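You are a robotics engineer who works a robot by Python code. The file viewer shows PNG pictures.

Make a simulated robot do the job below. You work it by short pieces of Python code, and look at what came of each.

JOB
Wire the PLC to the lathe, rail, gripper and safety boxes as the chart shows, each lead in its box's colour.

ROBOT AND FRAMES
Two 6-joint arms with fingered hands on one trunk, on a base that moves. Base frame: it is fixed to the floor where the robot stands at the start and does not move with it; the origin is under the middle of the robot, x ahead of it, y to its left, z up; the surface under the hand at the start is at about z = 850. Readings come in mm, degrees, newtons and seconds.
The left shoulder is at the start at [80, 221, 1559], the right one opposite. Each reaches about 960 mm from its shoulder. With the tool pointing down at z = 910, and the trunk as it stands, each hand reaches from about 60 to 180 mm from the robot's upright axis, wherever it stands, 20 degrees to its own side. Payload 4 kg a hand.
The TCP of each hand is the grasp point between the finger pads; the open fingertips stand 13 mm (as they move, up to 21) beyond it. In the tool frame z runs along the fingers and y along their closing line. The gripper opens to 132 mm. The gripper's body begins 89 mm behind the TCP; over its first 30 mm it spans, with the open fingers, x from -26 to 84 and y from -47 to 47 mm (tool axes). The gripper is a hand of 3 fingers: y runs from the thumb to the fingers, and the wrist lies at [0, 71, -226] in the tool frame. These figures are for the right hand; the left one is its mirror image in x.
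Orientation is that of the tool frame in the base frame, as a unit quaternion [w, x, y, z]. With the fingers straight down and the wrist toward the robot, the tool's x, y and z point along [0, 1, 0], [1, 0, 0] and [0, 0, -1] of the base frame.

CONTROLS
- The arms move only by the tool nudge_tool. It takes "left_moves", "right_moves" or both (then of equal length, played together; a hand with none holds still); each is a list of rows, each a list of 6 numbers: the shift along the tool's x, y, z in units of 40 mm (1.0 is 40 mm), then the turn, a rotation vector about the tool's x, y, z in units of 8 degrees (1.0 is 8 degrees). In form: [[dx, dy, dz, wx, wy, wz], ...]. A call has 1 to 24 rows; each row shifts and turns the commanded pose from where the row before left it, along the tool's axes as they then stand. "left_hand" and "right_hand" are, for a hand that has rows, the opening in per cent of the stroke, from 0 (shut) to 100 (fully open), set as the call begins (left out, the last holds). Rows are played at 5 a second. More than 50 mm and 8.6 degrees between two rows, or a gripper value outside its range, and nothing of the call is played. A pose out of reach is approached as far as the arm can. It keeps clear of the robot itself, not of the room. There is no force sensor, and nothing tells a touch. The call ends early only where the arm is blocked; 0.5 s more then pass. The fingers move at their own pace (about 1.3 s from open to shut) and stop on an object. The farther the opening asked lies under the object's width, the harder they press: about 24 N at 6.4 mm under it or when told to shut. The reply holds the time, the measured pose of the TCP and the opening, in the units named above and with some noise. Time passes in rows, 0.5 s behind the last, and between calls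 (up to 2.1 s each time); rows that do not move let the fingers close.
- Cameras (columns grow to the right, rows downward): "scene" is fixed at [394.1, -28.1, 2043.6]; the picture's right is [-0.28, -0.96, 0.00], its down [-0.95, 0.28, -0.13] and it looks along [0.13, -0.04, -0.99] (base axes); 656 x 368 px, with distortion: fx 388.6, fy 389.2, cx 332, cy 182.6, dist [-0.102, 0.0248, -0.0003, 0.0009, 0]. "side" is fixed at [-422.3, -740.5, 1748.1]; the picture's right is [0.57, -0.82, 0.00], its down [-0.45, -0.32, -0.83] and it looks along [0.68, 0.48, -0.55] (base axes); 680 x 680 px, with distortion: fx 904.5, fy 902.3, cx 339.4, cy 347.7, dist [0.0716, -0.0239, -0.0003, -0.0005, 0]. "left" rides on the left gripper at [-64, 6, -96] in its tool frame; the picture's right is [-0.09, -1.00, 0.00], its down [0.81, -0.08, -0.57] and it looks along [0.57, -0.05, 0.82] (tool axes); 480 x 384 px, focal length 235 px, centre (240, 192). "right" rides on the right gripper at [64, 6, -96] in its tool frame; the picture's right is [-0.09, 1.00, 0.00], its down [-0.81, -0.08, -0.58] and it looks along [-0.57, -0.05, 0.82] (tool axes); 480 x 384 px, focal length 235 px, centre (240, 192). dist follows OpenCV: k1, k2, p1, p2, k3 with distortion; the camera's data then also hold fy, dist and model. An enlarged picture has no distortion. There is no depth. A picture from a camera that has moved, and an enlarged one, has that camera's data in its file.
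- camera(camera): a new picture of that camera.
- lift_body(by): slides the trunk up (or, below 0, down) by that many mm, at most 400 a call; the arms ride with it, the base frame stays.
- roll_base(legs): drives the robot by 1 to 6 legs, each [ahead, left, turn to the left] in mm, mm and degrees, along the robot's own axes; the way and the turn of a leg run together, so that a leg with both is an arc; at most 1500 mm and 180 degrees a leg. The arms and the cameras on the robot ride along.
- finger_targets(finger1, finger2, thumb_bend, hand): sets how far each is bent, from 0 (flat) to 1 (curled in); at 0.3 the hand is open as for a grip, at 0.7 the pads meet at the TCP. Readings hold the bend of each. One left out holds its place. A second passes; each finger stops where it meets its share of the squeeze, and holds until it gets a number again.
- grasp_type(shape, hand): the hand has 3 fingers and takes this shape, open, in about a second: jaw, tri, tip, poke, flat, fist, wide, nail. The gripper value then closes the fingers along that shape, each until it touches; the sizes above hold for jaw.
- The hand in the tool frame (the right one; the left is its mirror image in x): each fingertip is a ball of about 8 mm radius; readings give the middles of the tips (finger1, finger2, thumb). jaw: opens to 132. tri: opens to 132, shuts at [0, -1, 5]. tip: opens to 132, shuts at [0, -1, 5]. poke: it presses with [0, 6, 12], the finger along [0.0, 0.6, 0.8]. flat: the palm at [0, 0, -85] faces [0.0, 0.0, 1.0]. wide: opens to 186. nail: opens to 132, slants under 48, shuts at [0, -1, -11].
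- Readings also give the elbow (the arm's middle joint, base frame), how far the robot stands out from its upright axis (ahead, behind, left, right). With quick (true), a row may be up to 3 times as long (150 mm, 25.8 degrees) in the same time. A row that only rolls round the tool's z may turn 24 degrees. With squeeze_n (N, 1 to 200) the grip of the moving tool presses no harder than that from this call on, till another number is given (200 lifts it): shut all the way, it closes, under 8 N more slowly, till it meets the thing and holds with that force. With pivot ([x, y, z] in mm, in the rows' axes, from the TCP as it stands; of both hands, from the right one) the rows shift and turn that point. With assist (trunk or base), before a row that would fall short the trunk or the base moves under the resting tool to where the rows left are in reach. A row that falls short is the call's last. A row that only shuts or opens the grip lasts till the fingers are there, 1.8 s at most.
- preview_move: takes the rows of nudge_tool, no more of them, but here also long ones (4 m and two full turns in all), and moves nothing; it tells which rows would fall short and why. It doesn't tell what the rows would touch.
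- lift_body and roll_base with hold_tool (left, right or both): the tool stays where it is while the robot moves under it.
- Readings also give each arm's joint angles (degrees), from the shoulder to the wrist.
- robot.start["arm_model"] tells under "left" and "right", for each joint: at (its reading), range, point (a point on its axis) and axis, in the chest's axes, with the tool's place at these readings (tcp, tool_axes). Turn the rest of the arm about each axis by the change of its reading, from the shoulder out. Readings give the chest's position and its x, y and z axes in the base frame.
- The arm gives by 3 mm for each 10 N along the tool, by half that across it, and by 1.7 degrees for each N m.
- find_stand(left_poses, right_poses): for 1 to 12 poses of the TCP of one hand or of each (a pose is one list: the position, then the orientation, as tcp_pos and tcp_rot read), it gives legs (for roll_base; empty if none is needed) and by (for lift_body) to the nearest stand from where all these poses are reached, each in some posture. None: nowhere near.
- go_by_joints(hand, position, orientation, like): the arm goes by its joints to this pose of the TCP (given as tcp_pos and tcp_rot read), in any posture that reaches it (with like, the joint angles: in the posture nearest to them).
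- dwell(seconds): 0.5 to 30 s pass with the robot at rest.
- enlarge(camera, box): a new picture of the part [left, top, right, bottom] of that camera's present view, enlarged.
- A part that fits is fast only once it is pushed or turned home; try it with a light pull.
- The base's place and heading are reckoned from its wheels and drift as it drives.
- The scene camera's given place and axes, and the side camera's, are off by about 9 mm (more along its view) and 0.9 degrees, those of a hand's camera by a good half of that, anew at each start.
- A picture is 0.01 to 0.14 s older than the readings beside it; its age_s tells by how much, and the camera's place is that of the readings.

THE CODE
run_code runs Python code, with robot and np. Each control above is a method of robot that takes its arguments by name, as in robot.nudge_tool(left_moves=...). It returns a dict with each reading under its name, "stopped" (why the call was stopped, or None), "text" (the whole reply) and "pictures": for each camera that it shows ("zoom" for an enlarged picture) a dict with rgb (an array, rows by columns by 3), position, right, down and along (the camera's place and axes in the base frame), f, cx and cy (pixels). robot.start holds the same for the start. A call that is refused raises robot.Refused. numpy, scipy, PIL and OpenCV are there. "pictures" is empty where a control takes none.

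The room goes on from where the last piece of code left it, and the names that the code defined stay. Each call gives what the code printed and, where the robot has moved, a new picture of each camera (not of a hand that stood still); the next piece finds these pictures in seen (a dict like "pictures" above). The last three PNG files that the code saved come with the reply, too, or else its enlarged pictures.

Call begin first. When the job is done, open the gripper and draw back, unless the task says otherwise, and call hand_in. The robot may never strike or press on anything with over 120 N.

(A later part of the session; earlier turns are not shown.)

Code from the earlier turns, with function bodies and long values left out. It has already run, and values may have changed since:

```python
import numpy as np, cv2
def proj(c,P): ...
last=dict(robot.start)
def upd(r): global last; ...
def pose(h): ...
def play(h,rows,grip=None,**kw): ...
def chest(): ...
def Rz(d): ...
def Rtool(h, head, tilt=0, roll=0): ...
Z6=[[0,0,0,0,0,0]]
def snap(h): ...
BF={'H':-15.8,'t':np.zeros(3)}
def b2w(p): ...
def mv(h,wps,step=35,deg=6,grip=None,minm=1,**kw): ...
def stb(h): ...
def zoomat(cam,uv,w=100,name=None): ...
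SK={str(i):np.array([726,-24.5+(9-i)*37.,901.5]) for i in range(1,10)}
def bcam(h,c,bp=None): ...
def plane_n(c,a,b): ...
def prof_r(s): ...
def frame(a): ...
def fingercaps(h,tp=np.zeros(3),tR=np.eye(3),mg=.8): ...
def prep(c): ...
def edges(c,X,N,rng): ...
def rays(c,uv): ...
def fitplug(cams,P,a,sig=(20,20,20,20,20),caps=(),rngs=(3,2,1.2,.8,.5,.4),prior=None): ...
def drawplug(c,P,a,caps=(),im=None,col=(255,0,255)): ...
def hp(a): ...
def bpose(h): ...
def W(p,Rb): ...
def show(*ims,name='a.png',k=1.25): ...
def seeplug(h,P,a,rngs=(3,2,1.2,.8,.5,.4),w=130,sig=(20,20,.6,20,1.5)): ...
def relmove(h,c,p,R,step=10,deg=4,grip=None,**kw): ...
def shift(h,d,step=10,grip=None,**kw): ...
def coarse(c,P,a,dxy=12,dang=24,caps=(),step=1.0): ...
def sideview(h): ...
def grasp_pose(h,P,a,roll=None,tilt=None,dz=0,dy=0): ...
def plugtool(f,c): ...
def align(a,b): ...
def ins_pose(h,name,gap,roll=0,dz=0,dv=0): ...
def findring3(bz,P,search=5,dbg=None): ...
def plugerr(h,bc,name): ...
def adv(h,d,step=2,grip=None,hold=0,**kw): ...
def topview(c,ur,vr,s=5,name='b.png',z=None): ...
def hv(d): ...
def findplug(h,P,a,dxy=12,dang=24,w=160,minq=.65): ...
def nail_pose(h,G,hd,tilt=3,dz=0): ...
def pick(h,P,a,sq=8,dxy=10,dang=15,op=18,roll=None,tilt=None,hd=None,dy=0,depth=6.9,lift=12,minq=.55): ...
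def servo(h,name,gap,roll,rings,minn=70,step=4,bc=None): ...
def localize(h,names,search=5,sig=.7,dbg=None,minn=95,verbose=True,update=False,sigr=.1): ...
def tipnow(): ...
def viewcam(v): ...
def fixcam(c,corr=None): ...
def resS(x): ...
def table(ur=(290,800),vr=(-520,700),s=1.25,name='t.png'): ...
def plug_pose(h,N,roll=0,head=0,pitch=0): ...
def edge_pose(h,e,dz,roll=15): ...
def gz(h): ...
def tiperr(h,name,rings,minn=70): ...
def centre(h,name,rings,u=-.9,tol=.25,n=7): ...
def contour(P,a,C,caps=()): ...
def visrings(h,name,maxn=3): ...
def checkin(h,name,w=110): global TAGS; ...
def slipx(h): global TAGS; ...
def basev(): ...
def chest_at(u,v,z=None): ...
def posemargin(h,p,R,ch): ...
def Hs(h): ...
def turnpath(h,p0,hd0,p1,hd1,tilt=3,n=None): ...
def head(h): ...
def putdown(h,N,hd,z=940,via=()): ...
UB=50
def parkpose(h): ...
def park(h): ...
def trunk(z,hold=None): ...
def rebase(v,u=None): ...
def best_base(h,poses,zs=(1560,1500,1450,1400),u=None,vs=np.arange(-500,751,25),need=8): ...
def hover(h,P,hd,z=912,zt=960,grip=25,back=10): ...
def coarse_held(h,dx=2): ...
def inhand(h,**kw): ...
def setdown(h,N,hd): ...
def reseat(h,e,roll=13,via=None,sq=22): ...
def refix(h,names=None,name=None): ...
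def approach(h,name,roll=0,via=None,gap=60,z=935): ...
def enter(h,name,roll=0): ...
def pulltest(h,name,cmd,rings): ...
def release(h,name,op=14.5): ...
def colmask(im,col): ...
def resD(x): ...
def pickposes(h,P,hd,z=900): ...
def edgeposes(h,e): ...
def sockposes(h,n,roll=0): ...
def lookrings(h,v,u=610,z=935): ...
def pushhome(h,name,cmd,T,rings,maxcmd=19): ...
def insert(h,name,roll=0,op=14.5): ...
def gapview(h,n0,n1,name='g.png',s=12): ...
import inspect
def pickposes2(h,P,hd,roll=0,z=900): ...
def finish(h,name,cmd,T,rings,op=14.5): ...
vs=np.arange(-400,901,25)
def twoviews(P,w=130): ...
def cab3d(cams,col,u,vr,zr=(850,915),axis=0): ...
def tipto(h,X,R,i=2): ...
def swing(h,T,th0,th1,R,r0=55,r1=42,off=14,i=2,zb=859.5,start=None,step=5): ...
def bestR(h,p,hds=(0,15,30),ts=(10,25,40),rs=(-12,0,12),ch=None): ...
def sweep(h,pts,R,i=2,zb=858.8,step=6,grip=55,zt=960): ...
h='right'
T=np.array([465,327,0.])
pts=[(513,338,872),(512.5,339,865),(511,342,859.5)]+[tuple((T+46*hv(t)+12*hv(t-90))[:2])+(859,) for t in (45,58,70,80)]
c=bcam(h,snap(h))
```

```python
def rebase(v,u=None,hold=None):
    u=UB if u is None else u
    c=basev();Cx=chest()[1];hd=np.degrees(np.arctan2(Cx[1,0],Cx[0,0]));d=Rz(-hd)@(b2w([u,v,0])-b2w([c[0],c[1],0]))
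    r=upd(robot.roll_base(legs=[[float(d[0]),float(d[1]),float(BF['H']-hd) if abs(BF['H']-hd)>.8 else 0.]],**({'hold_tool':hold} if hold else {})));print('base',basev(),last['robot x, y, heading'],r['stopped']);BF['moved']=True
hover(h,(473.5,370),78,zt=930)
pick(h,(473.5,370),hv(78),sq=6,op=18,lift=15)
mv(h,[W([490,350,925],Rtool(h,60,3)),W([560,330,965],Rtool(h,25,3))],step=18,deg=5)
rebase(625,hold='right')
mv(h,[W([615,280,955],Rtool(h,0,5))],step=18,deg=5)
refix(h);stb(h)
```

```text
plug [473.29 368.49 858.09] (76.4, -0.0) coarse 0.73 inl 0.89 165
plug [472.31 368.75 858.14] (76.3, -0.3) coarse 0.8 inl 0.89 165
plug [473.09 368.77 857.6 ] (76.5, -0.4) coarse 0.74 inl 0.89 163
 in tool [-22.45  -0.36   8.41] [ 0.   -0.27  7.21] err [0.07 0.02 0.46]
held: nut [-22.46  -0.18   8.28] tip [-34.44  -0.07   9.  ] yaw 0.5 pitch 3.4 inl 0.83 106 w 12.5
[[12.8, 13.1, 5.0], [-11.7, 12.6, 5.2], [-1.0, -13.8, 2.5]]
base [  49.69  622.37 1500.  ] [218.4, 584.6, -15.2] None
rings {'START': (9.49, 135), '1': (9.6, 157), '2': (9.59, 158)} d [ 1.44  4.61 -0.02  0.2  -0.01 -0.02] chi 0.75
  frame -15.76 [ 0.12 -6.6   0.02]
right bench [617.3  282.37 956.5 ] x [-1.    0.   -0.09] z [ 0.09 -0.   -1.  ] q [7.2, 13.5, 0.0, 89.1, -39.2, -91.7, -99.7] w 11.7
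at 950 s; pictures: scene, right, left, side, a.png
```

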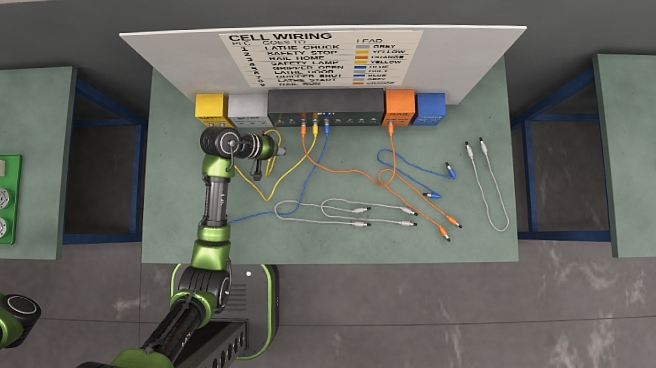

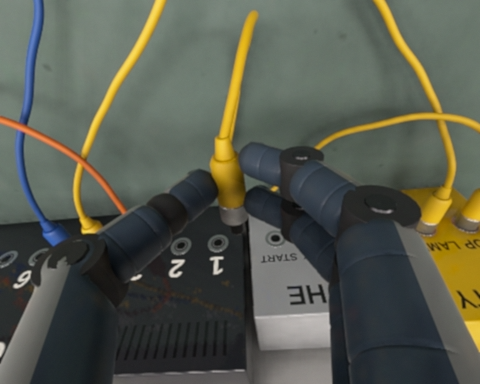

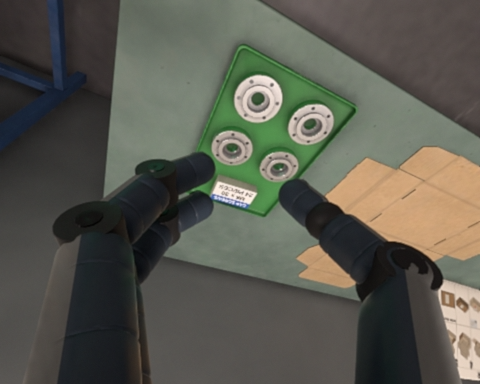

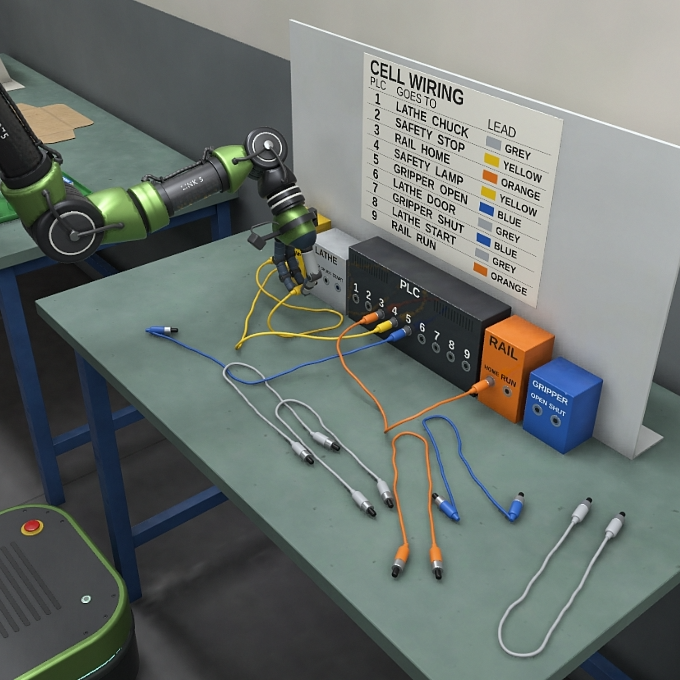

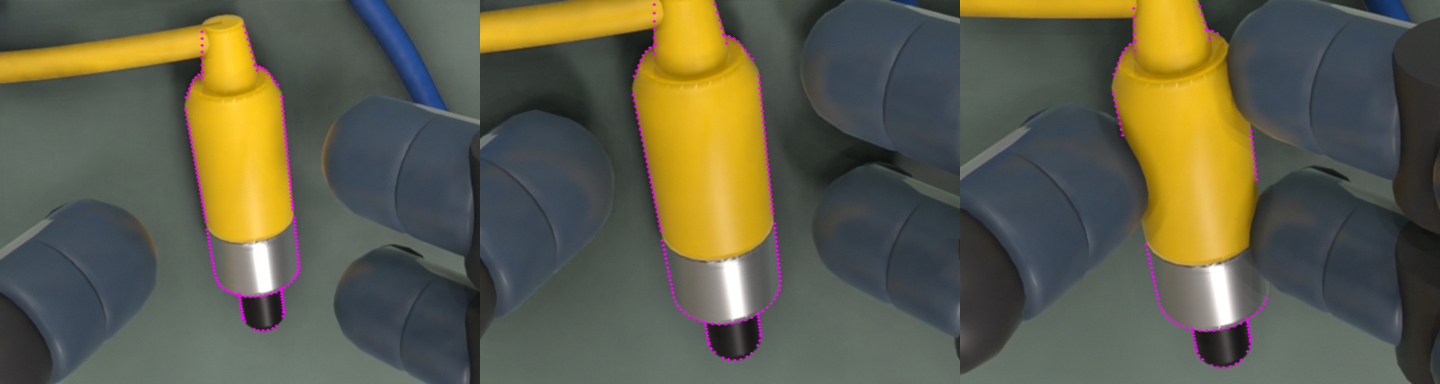

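```python
reseat(h,'PLCL')
im=approach(h,'2',roll=-12,z=945)
insert(h,'2',roll=-12)
```

```text
held: nut [-22.41  -0.47   8.31] tip [-34.39  -0.43   8.98] yaw 0.2 pitch 3.2 inl 0.78 104 w 11.6
  push 5 gz 5.99 q 0.91 w 12.0
  push 6 gz 5.92 q 0.87 w 11.5
  push 7 gz 5.84 q 0.88 w 11.5
  push 8 gz 5.64 q 0.89 w 11.8
  push 9 gz 5.31 q 0.88 w 12.1
  push 10 gz 3.3 q 0.89 w 12.1
held: nut [-22.18   0.5    3.92] tip [-34.16   0.55   4.62] yaw 0.2 pitch 3.3 inl 0.88 112 w 12.9
  gz 2.64 [[11.7, 13.4, 5.3], [-12.4, 12.8, 5.3], [0.0, -13.4, 3.0]]
held: nut [-22.32   0.22   3.96] tip [-34.3    0.21   4.59] yaw -0.1 pitch 3.0 inl 0.88 112 w 12.9
  gz 2.77
held: nut [-22.32   0.19   3.92] tip [-34.3    0.17   4.53] yaw -0.1 pitch 2.9 inl 0.92 114 w 12.9
rings {'6': (9.5, 148), '2': (9.55, 158)} d [ 0.08 -0.05  0.26  0.04 -0.   -0.16] chi 0.67
nut-socket [-27.92  -1.24   0.53] tip-socket [-15.92  -1.26   0.59] axis (-0.1, 0.3)
  rings ['6', '2']
  centred [-1.45 -0.05 -0.14] n 1 rings 2
  cmd 1.4 tip [ 0.77  0.18 -0.04]
  cmd 2.9 tip [ 2.29 -0.18 -0.69]
  cmd 5.9 tip [ 4.64  0.22 -0.13] 2
  cmd 8.9 tip [ 5.49 -0.06 -0.54] 2
  cmd 11.9 tip [ 7.38  0.03 -0.65] 2
  cmd 13.9 tip [ 8.11  0.01 -0.71] 2
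  cmd 15.9 tip [11.57 -0.31 -0.5 ] 1
  cmd 17.9 tip [11.95 -0.24 -0.56] 1
  slip -1.14 q 0.83
  pull: tip [10.92  0.58  1.01] 1
2 CHECK nut-socket [-0.71 -0.15 -0.17] axis (0.7, -0.7) inl 0.7 137 rings 1
at 982 s; pictures: scene, right, side, r.png, a.png
```

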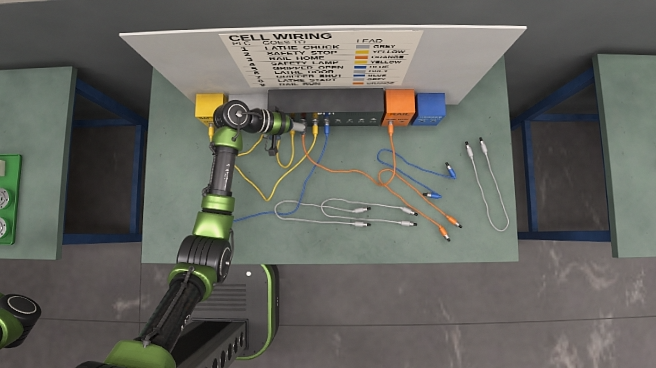

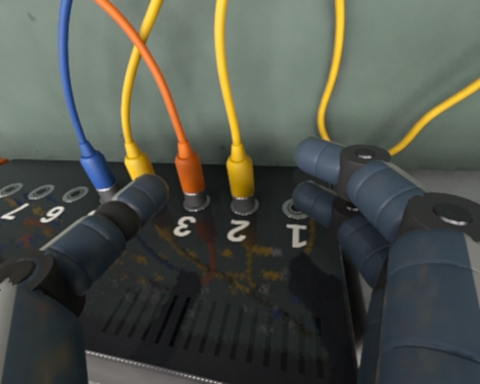

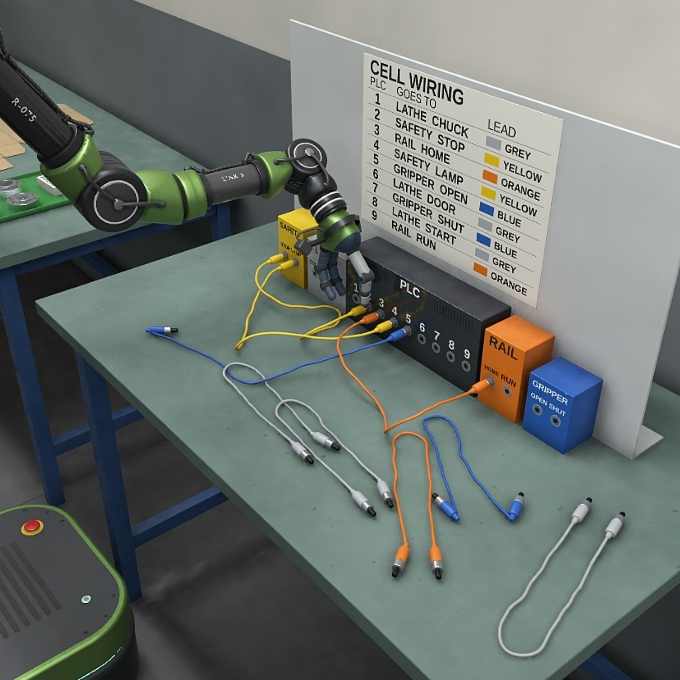

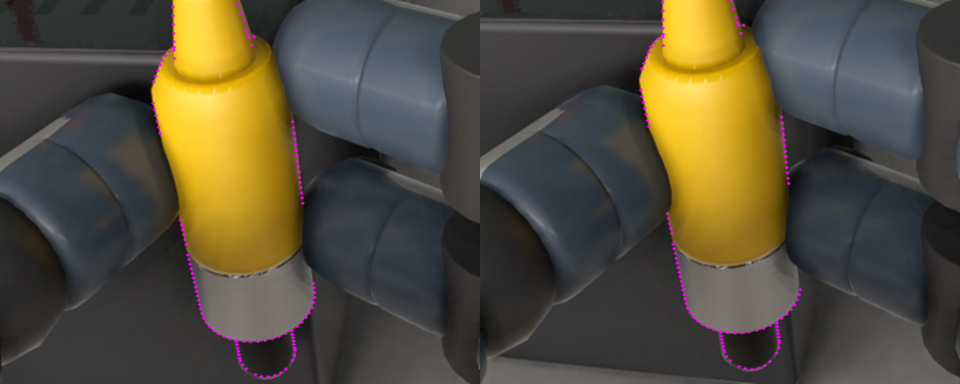

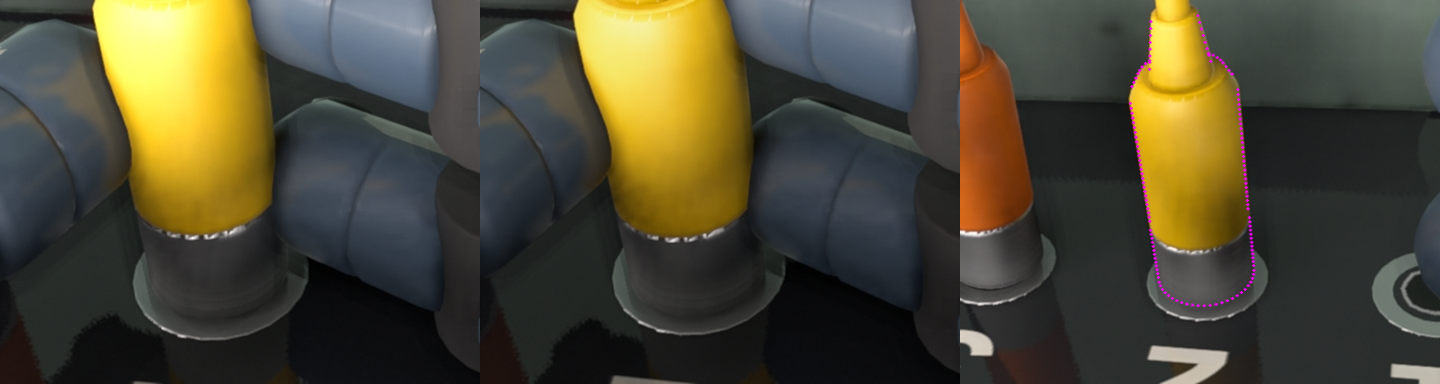

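```python
p,R=bpose(h)
wp=[W([660,p[1],1000],Rtool(h,0,3))]+turnpath(h,[660,p[1],1000],0,[680,205,1035],60)+[W([703,205,1030],Rtool(h,60,3))]
mv(h,wp,step=30,deg=7,grip=20)
gapview(h,'2','5')
```

```text
at 986 s; pictures: scene, right, side, g.png
```

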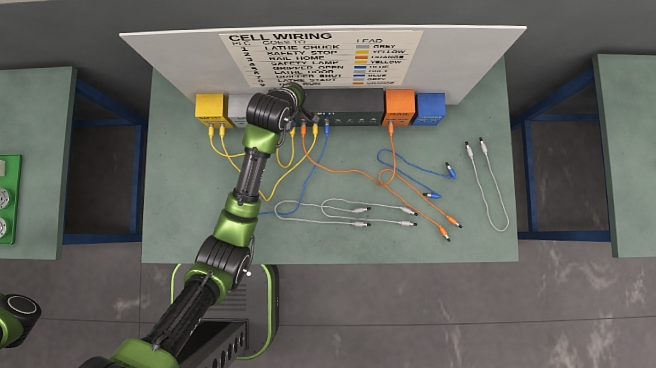

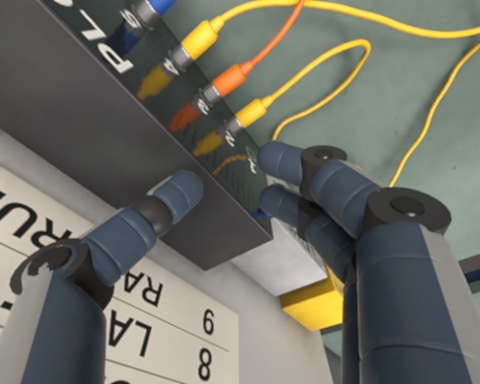

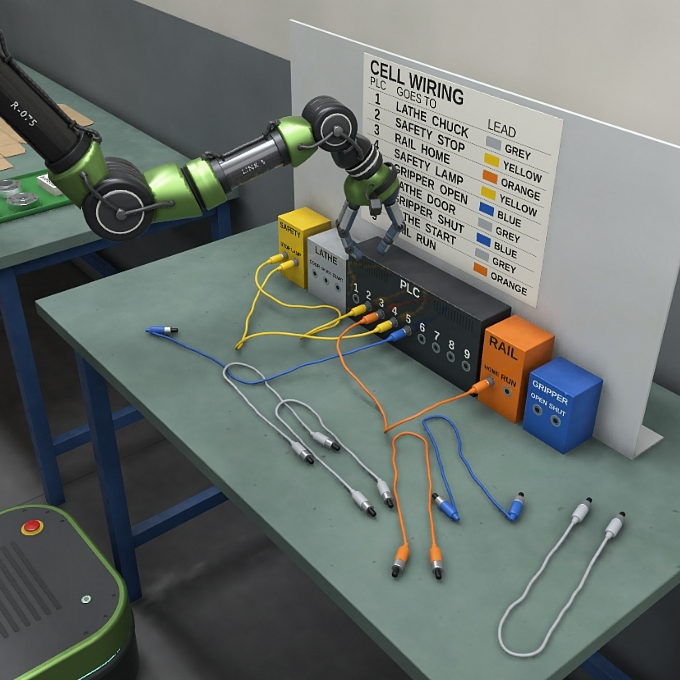

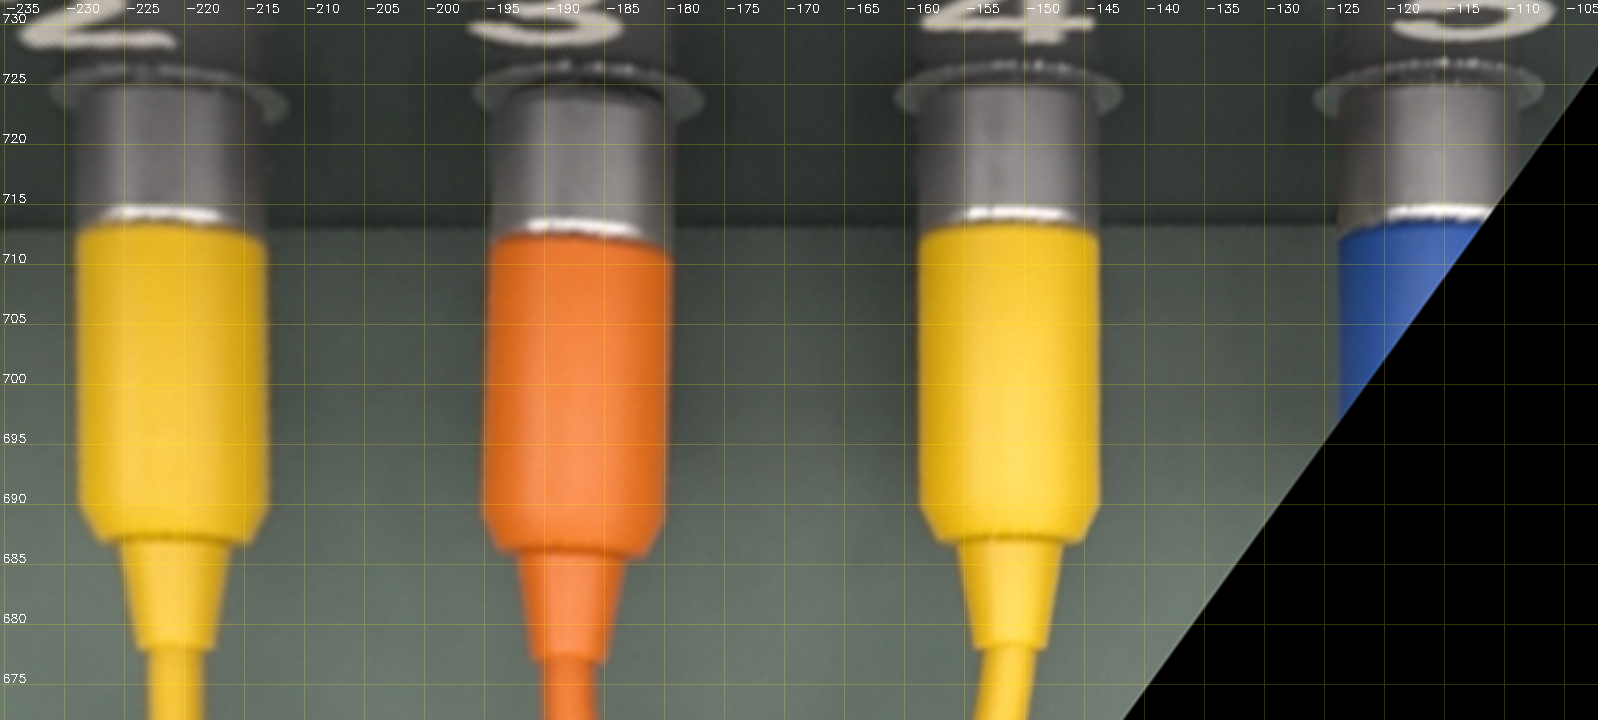

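```python
h='right';p,R=bpose(h)
gp,gR=grasp_pose(h,SK['3']-[1,0,0],np.array([1.,0,0]),roll=3.5,tilt=2,dz=0)
wp=[W([665,200,1035],R)]+turnpath(h,[665,200,1035],60,[660,186,990],0)+[W(gp+[-30,0,45],gR),W(gp+[0,0,24],gR)]
mv(h,wp,step=25,deg=7,grip=13.5);upd(robot.dwell(seconds=.5))
print(visrings(h,None,4));bc,d=localize(h,['1','6','7','8','START'],minn=70)
print(bc['tp']-gp,last['right_fingertips'])
z=bcam(h,zoomat(h,proj(bc,SK['3']-[17,0,0]),150),(bc['tp'],bc['tR']));show(drawplug(z,SK['3'],np.array([1.,0,0])),k=1.3)
```

```text
['START', '6']
rings {'6': (9.49, 155), 'START': (9.6, 155)} d [ 0.22 -0.93 -0.76 -0.01  0.   -0.16] chi 0.77
[ 0.18 -0.09 24.03] [[11.8, 17.4, 4.5], [-12.3, 17.0, 5.2], [0.6, -19.0, 3.8]]
at 990 s; pictures: scene, right, side, a.png
```

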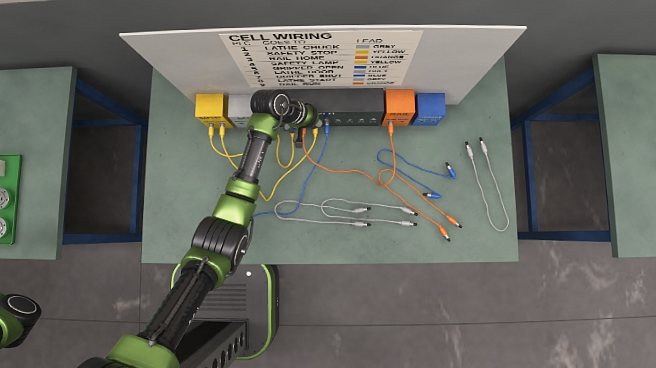

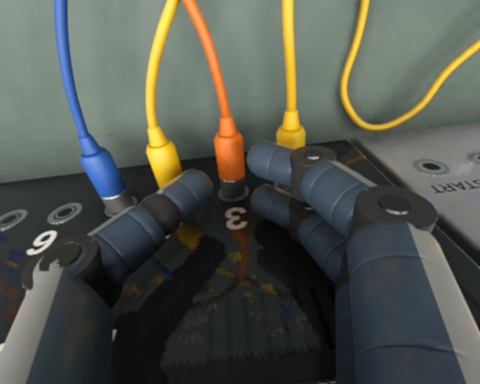

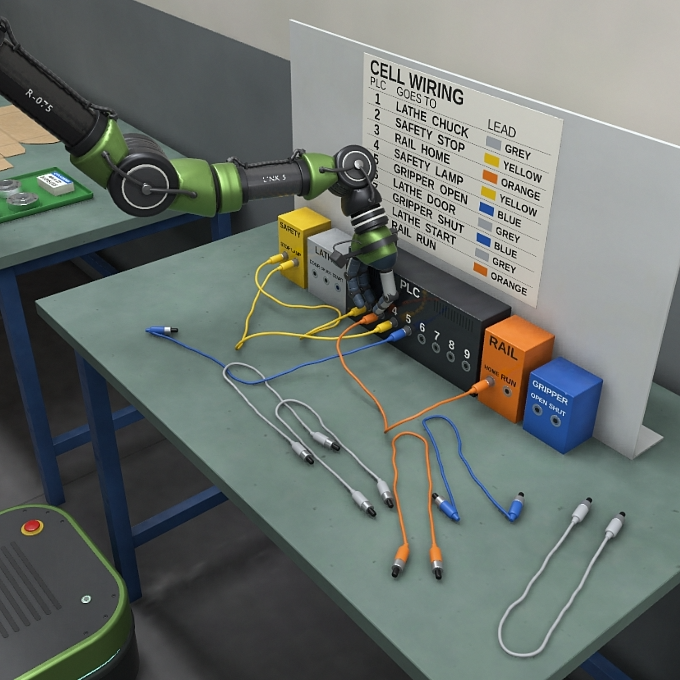

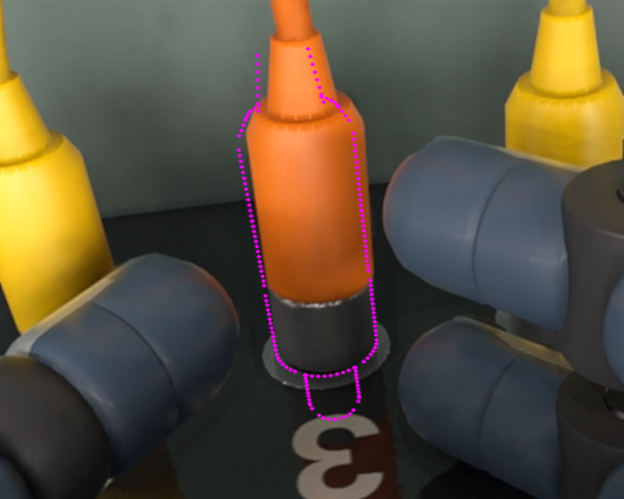

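```python
upd(robot.nudge_tool(right_moves=Z6*3,right_hand=10.5));print(last['right_fingertips'])
relmove(h,bc,gp+[0,.3,0],gR,step=5);upd(robot.dwell(seconds=.5))
def viewp(name,rings,w=120):
    bc,d=localize(h,rings,minn=70,verbose=False);z=bcam(h,zoomat(h,proj(bc,SK[name]-[15,0,0]),w),(bc['tp'],bc['tR']));return bc,drawplug(z,SK[name],np.array([1.,0,0]))
rg=['6','7','START'];bc,i0=viewp('3',rg);print(bc['tp']-gp,bc.get('nr'))
upd(robot.nudge_tool(right_moves=Z6*5,right_hand=0,squeeze_n=12));bc,i1=viewp('3',rg);print(bc['tp']-gp,last['right_fingertips'])
adv(h,[5,0,0],step=1.2);upd(robot.dwell(seconds=.5));bc,i2=viewp('3',rg);print(bc['tp']-gp,last['right_fingertips'])
show(i0,i1,i2,k=1)
```

```text
[[12.6, 15.1, 5.6], [-11.9, 14.9, 4.7], [0.5, -16.9, 3.4]]
[ 0.49  0.04 -0.78] 2
[-0.3   0.06 -1.39] [[11.8, 14.7, 3.9], [-11.6, 12.8, 5.3], [0.2, -13.3, 3.2]]
[ 0.46  0.19 -1.01] [[11.8, 14.7, 3.9], [-11.6, 12.8, 5.3], [0.2, -13.3, 3.2]]
at 996 s; pictures: scene, right, side, a.png
```

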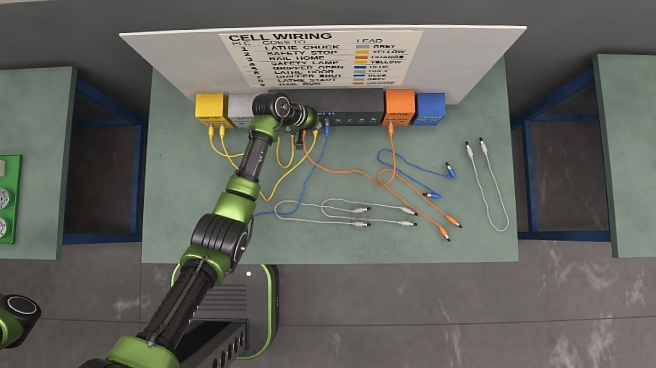

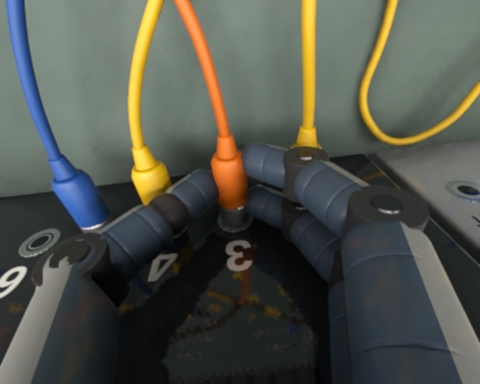

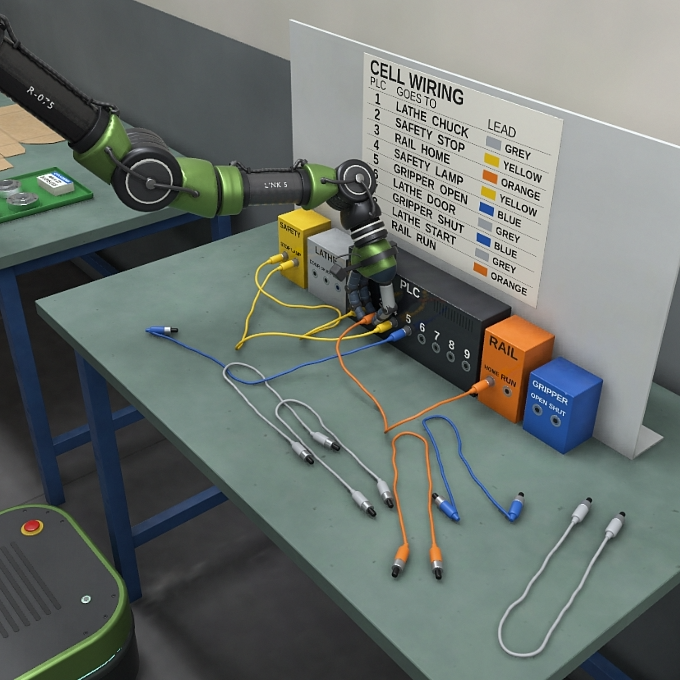

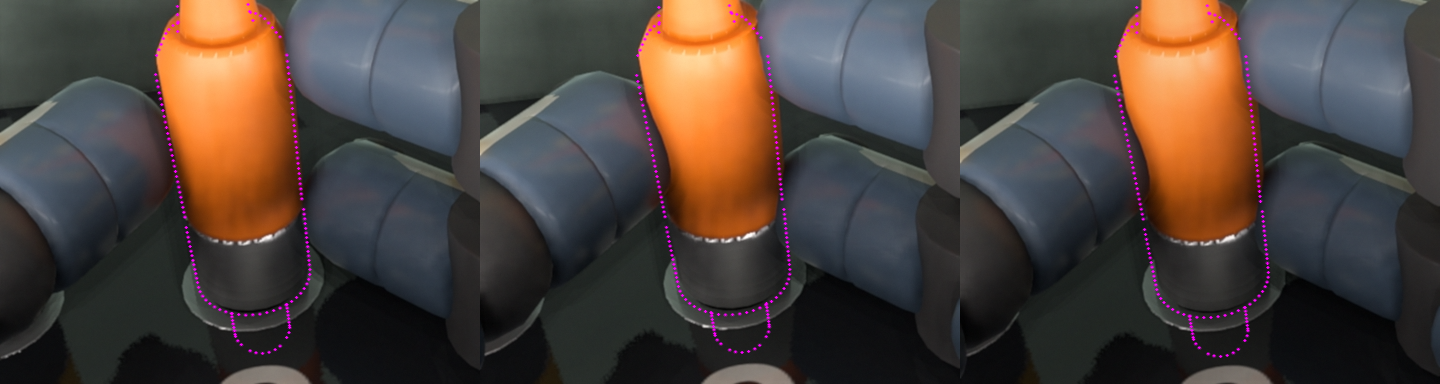

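```python
adv(h,[-4,0,0],step=1.5);adv(h,[0,-2.5,0],step=1);upd(robot.dwell(seconds=.5));bc,i0=viewp('3',rg,100);print(bc['tp']-gp,last['right_fingertips'])
adv(h,[5,0,0],step=1.2);upd(robot.dwell(seconds=.5));bc,i1=viewp('3',rg,100);print(bc['tp']-gp,last['right_fingertips'])
adv(h,[-5,2,0],step=1.2);upd(robot.dwell(seconds=.5));bc,i2=viewp('3',rg,100);print(bc['tp']-gp,last['right_fingertips'])
show(i0,i1,i2,k=1);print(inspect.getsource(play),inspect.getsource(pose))
```

```text
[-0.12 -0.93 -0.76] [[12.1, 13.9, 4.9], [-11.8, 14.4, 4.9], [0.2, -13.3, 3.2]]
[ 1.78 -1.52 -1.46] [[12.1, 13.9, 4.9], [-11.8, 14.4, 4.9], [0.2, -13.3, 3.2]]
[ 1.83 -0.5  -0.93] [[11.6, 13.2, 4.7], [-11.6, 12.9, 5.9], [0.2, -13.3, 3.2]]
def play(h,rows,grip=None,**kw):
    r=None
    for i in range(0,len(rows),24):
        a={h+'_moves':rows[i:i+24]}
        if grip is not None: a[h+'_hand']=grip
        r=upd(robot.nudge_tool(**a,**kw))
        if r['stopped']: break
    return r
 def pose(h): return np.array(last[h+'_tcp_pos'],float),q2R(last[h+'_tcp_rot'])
at 1002 s; pictures: scene, side, a.png
```

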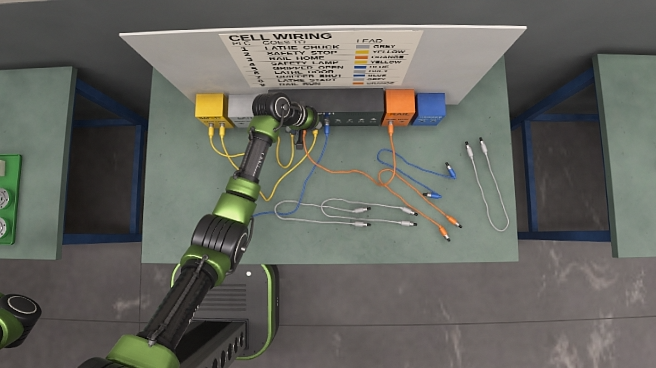

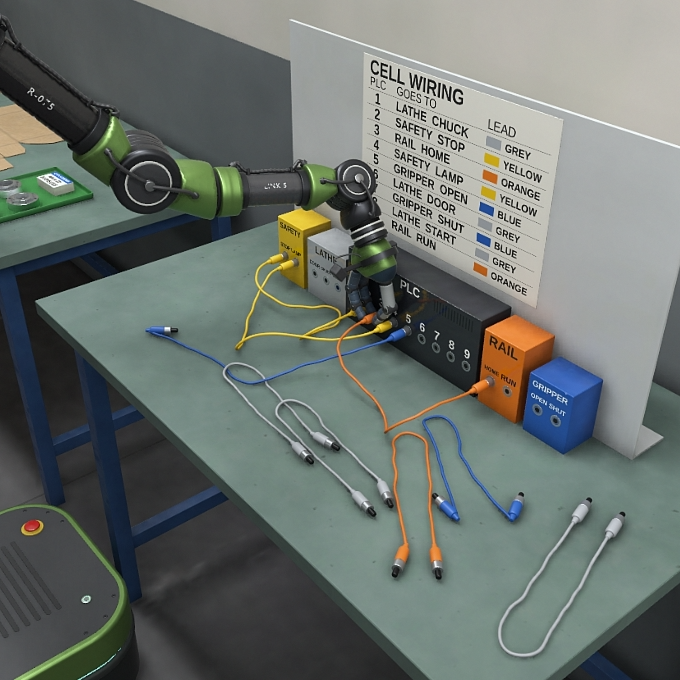

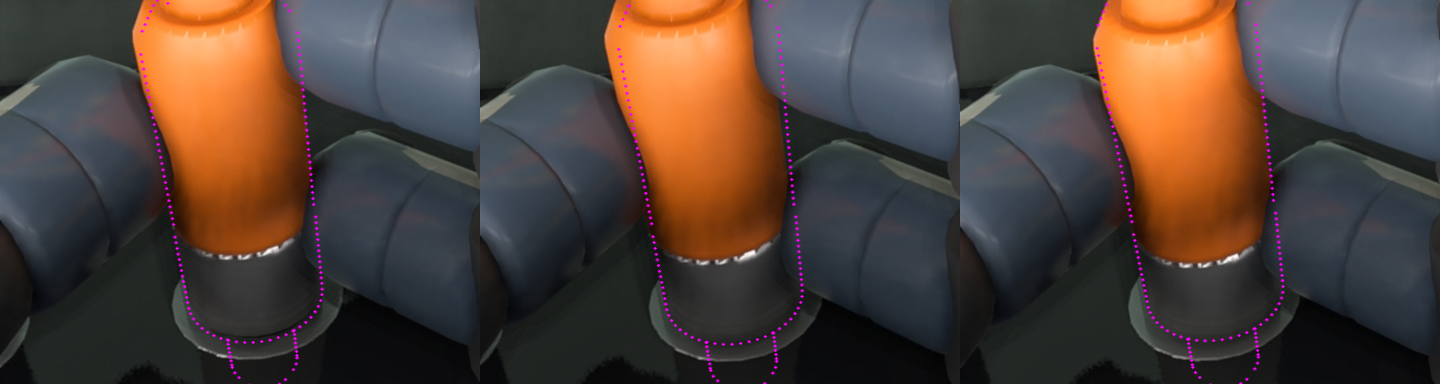

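```python
adv(h,[4,0.3,0],step=1.2);adv(h,[-3,0,0],step=1.2)
upd(robot.nudge_tool(right_moves=Z6*3,right_hand=10.5));adv(h,[-.5,0,22],step=5)
p,R=bpose(h)
wp=[W([660,p[1],1000],Rtool(h,0,3))]+turnpath(h,[660,p[1],1000],0,[680,195,1035],60)+[W([703,195,1030],Rtool(h,60,3))]
mv(h,wp,step=30,deg=7,grip=20)
_=gapview(h,'2','5')
```

```text
at 1011 s; pictures: scene, right, side, g.png
```

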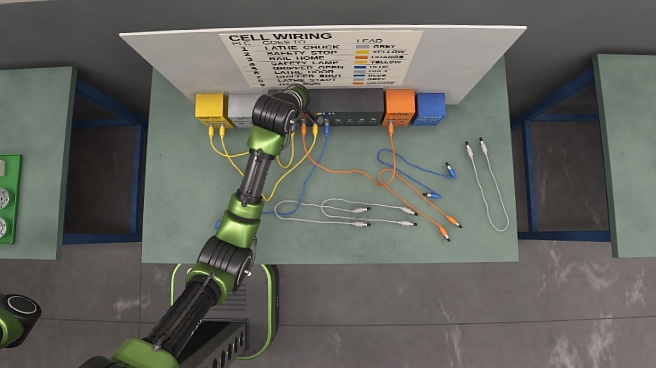

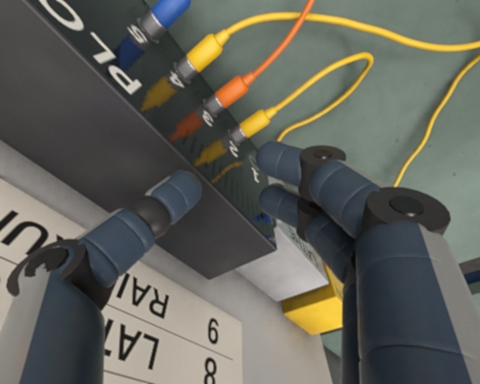

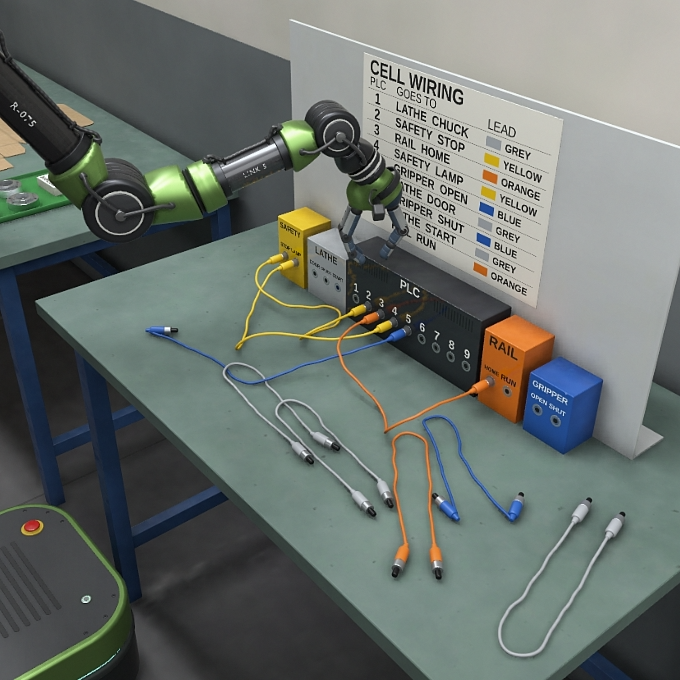

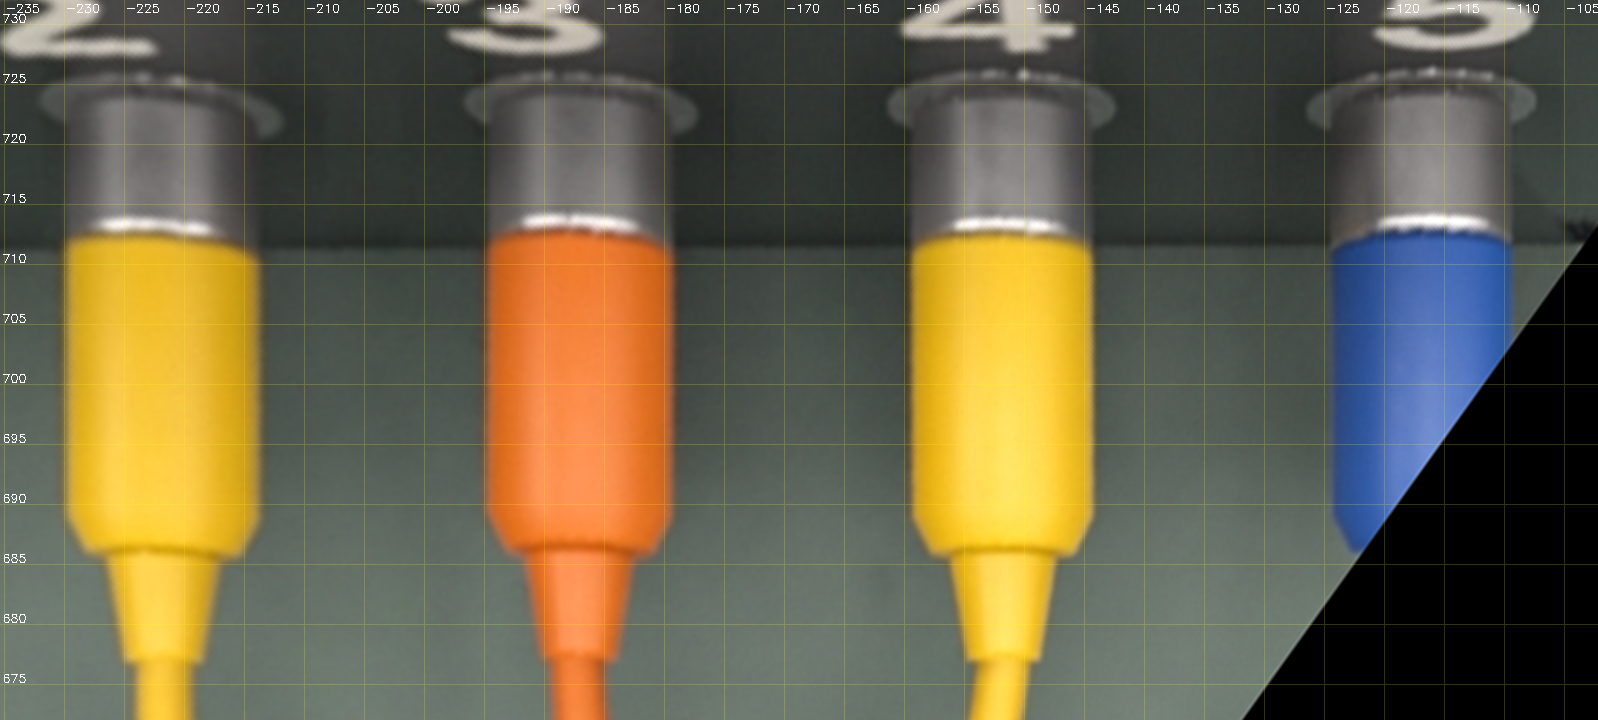

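```python
p,R=bpose(h);mv(h,[W([660,195,1035],R)]+turnpath(h,[660,195,1035],60,[560,150,1010],10),step=35,deg=7);park(h)
table((330,560),(-320,100),3.2,'b.png')
vs=np.arange(-500,901,25)
for P,hd in (((446,-150),-112),((413,-146),-95)):
    print(P);best_base('right',pickposes('right',P,hd),zs=(1585,1560,1500),vs=vs);best_base('left',pickposes('left',P,hd),zs=(1560,1500),vs=vs)
print('6');best_base('right',sockposes('right','6',14)+edgeposes('right','PLCR'),zs=(1585,1560,1500),vs=vs)
best_base('left',sockposes('left','6',12)+edgeposes('left','PLCR'),zs=(1585,1560,1500),vs=vs)
```

```text
right worst margin (0.9, 6, array([ 688.27,    1.82, 1035.  ])) jump 4.2 end q [  25.6    12.29    0.     99.84  -30.29  -85.28 -128.76]
Traceback (most recent call last):
  File "code144", line 1, in <module>
    p,R=bpose(h);mv(h,[W([660,195,1035],R)]+turnpath(h,[660,195,1035],60,[560,150,1010],10),step=35,deg=7);park(h)
                 ~~^^^^^^^^^^^^^^^^^^^^^^^^^^^^^^^^^^^^^^^^^^^^^^^^^^^^^^^^^^^^^^^^^^^^^^^^^^^^^^^^^^^^^^^
  File "code11", line 8, in mv
    if m<minm: check(h,wps);raise Exception('margin')
                            ^^^^^^^^^^^^^^^^^^^^^^^^^
Exception: margin
at 1011 s; pictures: none, as the robot has not moved
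```

```python
p,R=bpose(h);mv(h,[W([660,195,1038],Rtool(h,42,3)),W([560,150,1010],Rtool(h,10,3))],step=35,deg=7);park(h)
table((330,560),(-320,100),3.2,'b.png')
vs=np.arange(-500,901,25)
for P,hd in (((446,-150),-112),((413,-146),-95)):
    print(P);best_base('right',pickposes('right',P,hd),zs=(1585,1560,1500),vs=vs);best_base('left',pickposes('left',P,hd),zs=(1560,1500),vs=vs)
print('6');best_base('right',sockposes('right','6',14)+edgeposes('right','PLCR'),zs=(1585,1560,1500),vs=vs)
best_base('left',sockposes('left','6',12)+edgeposes('left','PLCR'),zs=(1585,1560,1500),vs=vs)
```

```text
(446, -150)
  z 1585 best v -225 margin 14.7 ok [(-225, -150)]
  z 1560 best v -250 margin 14.9 ok [(-275, -200)]
  z 1500 best v -325 margin 13.7 ok [(-325, -300)]
  z 1560 best v -475 margin 46.7 ok [(-500, -275), (-125, 125)]
  z 1500 best v -475 margin 40.2 ok [(-500, -275), (-100, 200)]
(413, -146)
  z 1585 best v -250 margin 12.0 ok [(-250, -225), (425, 450)]
  z 1560 best v -275 margin 10.6 ok [(-275, -275), (475, 475)]
  z 1500 best v -350 margin 9.7 ok [(-350, -350)]
  z 1560 best v 50 margin 40.9 ok [(-500, -350), (-250, 150)]
  z 1500 best v -25 margin 45.8 ok [(-500, -375), (-250, 200)]
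6
  z 1585 best v 325 margin 0.7 ok []
  z 1560 best v 325 margin 16.0 ok [(200, 400)]
  z 1500 best v 425 margin 22.6 ok [(200, 475)]
  z 1585 best v -500 margin -99 ok []
  z 1560 best v -500 margin -99 ok []
  z 1500 best v -400 margin 17.7 ok [(-425, -275)]
at 1015 s; pictures: scene, right, side, b.png
```

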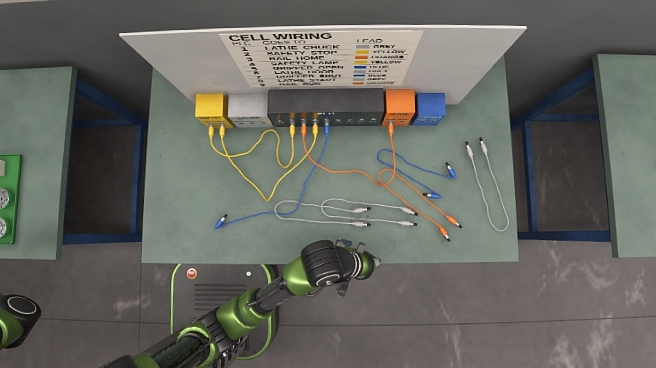

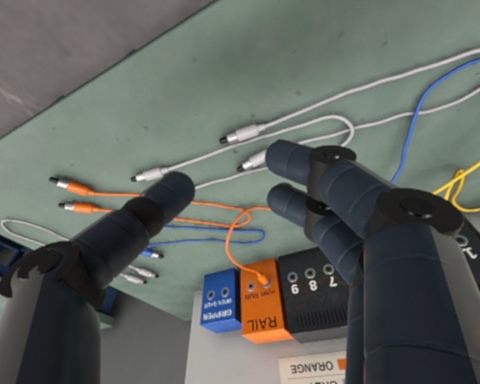

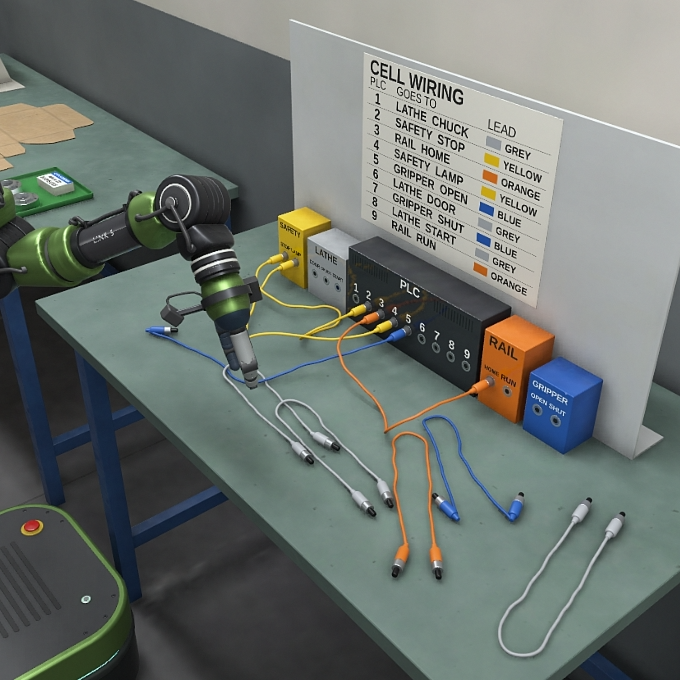

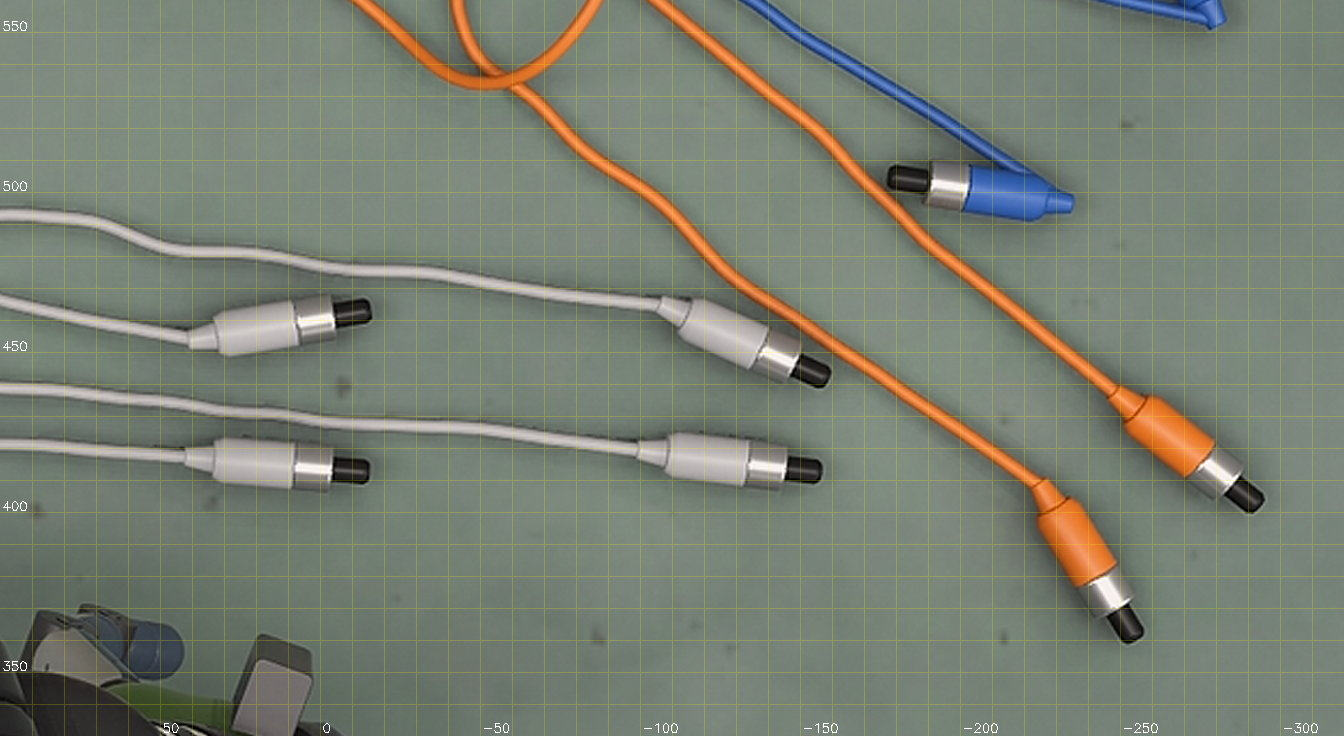

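```python
def scan(h,sets,vs,z=1500):
    for nm,ps in sets.items(): print(nm,[(int(v),int(min(posemargin(h,p,R,chest_at(UB,v,z)) for p,R in ps))) for v in vs])
vs=np.arange(-400,-99,25)
for z in (1500,1530):
  scan('left',{'pick':pickposes('left',(413,-145),-94,z=1000),'PLCR':edgeposes('left','PLCR'),'6':sockposes('left','6',12)},vs,z)
```

```text
pick [(-400, 12), (-375, 6), (-350, 0), (-325, -5), (-300, -4), (-275, 2), (-250, 8), (-225, 13), (-200, 17), (-175, 19), (-150, 20), (-125, 23), (-100, 25)]
PLCR [(-400, 18), (-375, 16), (-350, 14), (-325, 12), (-300, 10), (-275, 8), (-250, 6), (-225, 4), (-200, 3), (-175, 2), (-150, 0), (-125, 0), (-100, -99)]
6 [(-400, 17), (-375, 20), (-350, 22), (-325, 24), (-300, 25), (-275, 26), (-250, 24), (-225, 22), (-200, 20), (-175, 17), (-150, 16), (-125, 14), (-100, 12)]
pick [(-400, 14), (-375, 8), (-350, 1), (-325, -5), (-300, -4), (-275, 2), (-250, 8), (-225, 14), (-200, 19), (-175, 23), (-150, 25), (-125, 27), (-100, 29)]
PLCR [(-400, 21), (-375, 18), (-350, 16), (-325, 14), (-300, 12), (-275, 11), (-250, 9), (-225, 7), (-200, 6), (-175, 4), (-150, 3), (-125, -99), (-100, -99)]
6 [(-400, 1), (-375, 7), (-350, 11), (-325, 13), (-300, 15), (-275, 15), (-250, 16), (-225, 15), (-200, 14), (-175, 12), (-150, 9), (-125, 5), (-100, -3)]
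at 1015 s; pictures: none, as the robot has not moved
```

```python
trunk(1530);rebase(-235)
h='left';lookrings(h,10,u=620,z=950)
p,R=bpose(h);mv(h,[W([600,10,985],Rtool(h,0,3))],grip=25)
hover(h,(413,-145),-94,zt=975)
pick(h,(413,-145),hv(-94),sq=6,op=18,lift=15)
```

```text
base [  48.92 -220.92 1527.9 ] [-15.4, -236.0, -15.9] None
rings {'7': (9.34, 158), '8': (9.33, 158), '6': (9.36, 158)} d [ -3.48 -10.19  -0.96   0.21   0.02   0.03] chi 0.77
  frame -15.79 [6.33 2.6  0.96]
plug [ 413.4  -146.9   857.19] (-97.1, 0.4) coarse 0.72 inl 0.9 165
plug [ 413.29 -146.49  857.93] (-96.9, 0.3) coarse 0.85 inl 0.97 167
plug [ 413.21 -146.31  858.5 ] (-96.9, 0.1) coarse 0.78 inl 0.88 163
 in tool [22.96  0.09  8.51] [0.   0.01 7.33] err [0.49 0.3  0.42]
held: nut [23.05 -0.5   8.74] tip [35.03 -0.7   9.43] yaw -0.9 pitch 3.3 inl 0.88 108 w 12.0
[[-11.8, 13.8, 4.8], [12.1, 13.1, 5.4], [-0.4, -14.5, 3.8]]
at 1038 s; pictures: scene, right, left, side, a.png
```

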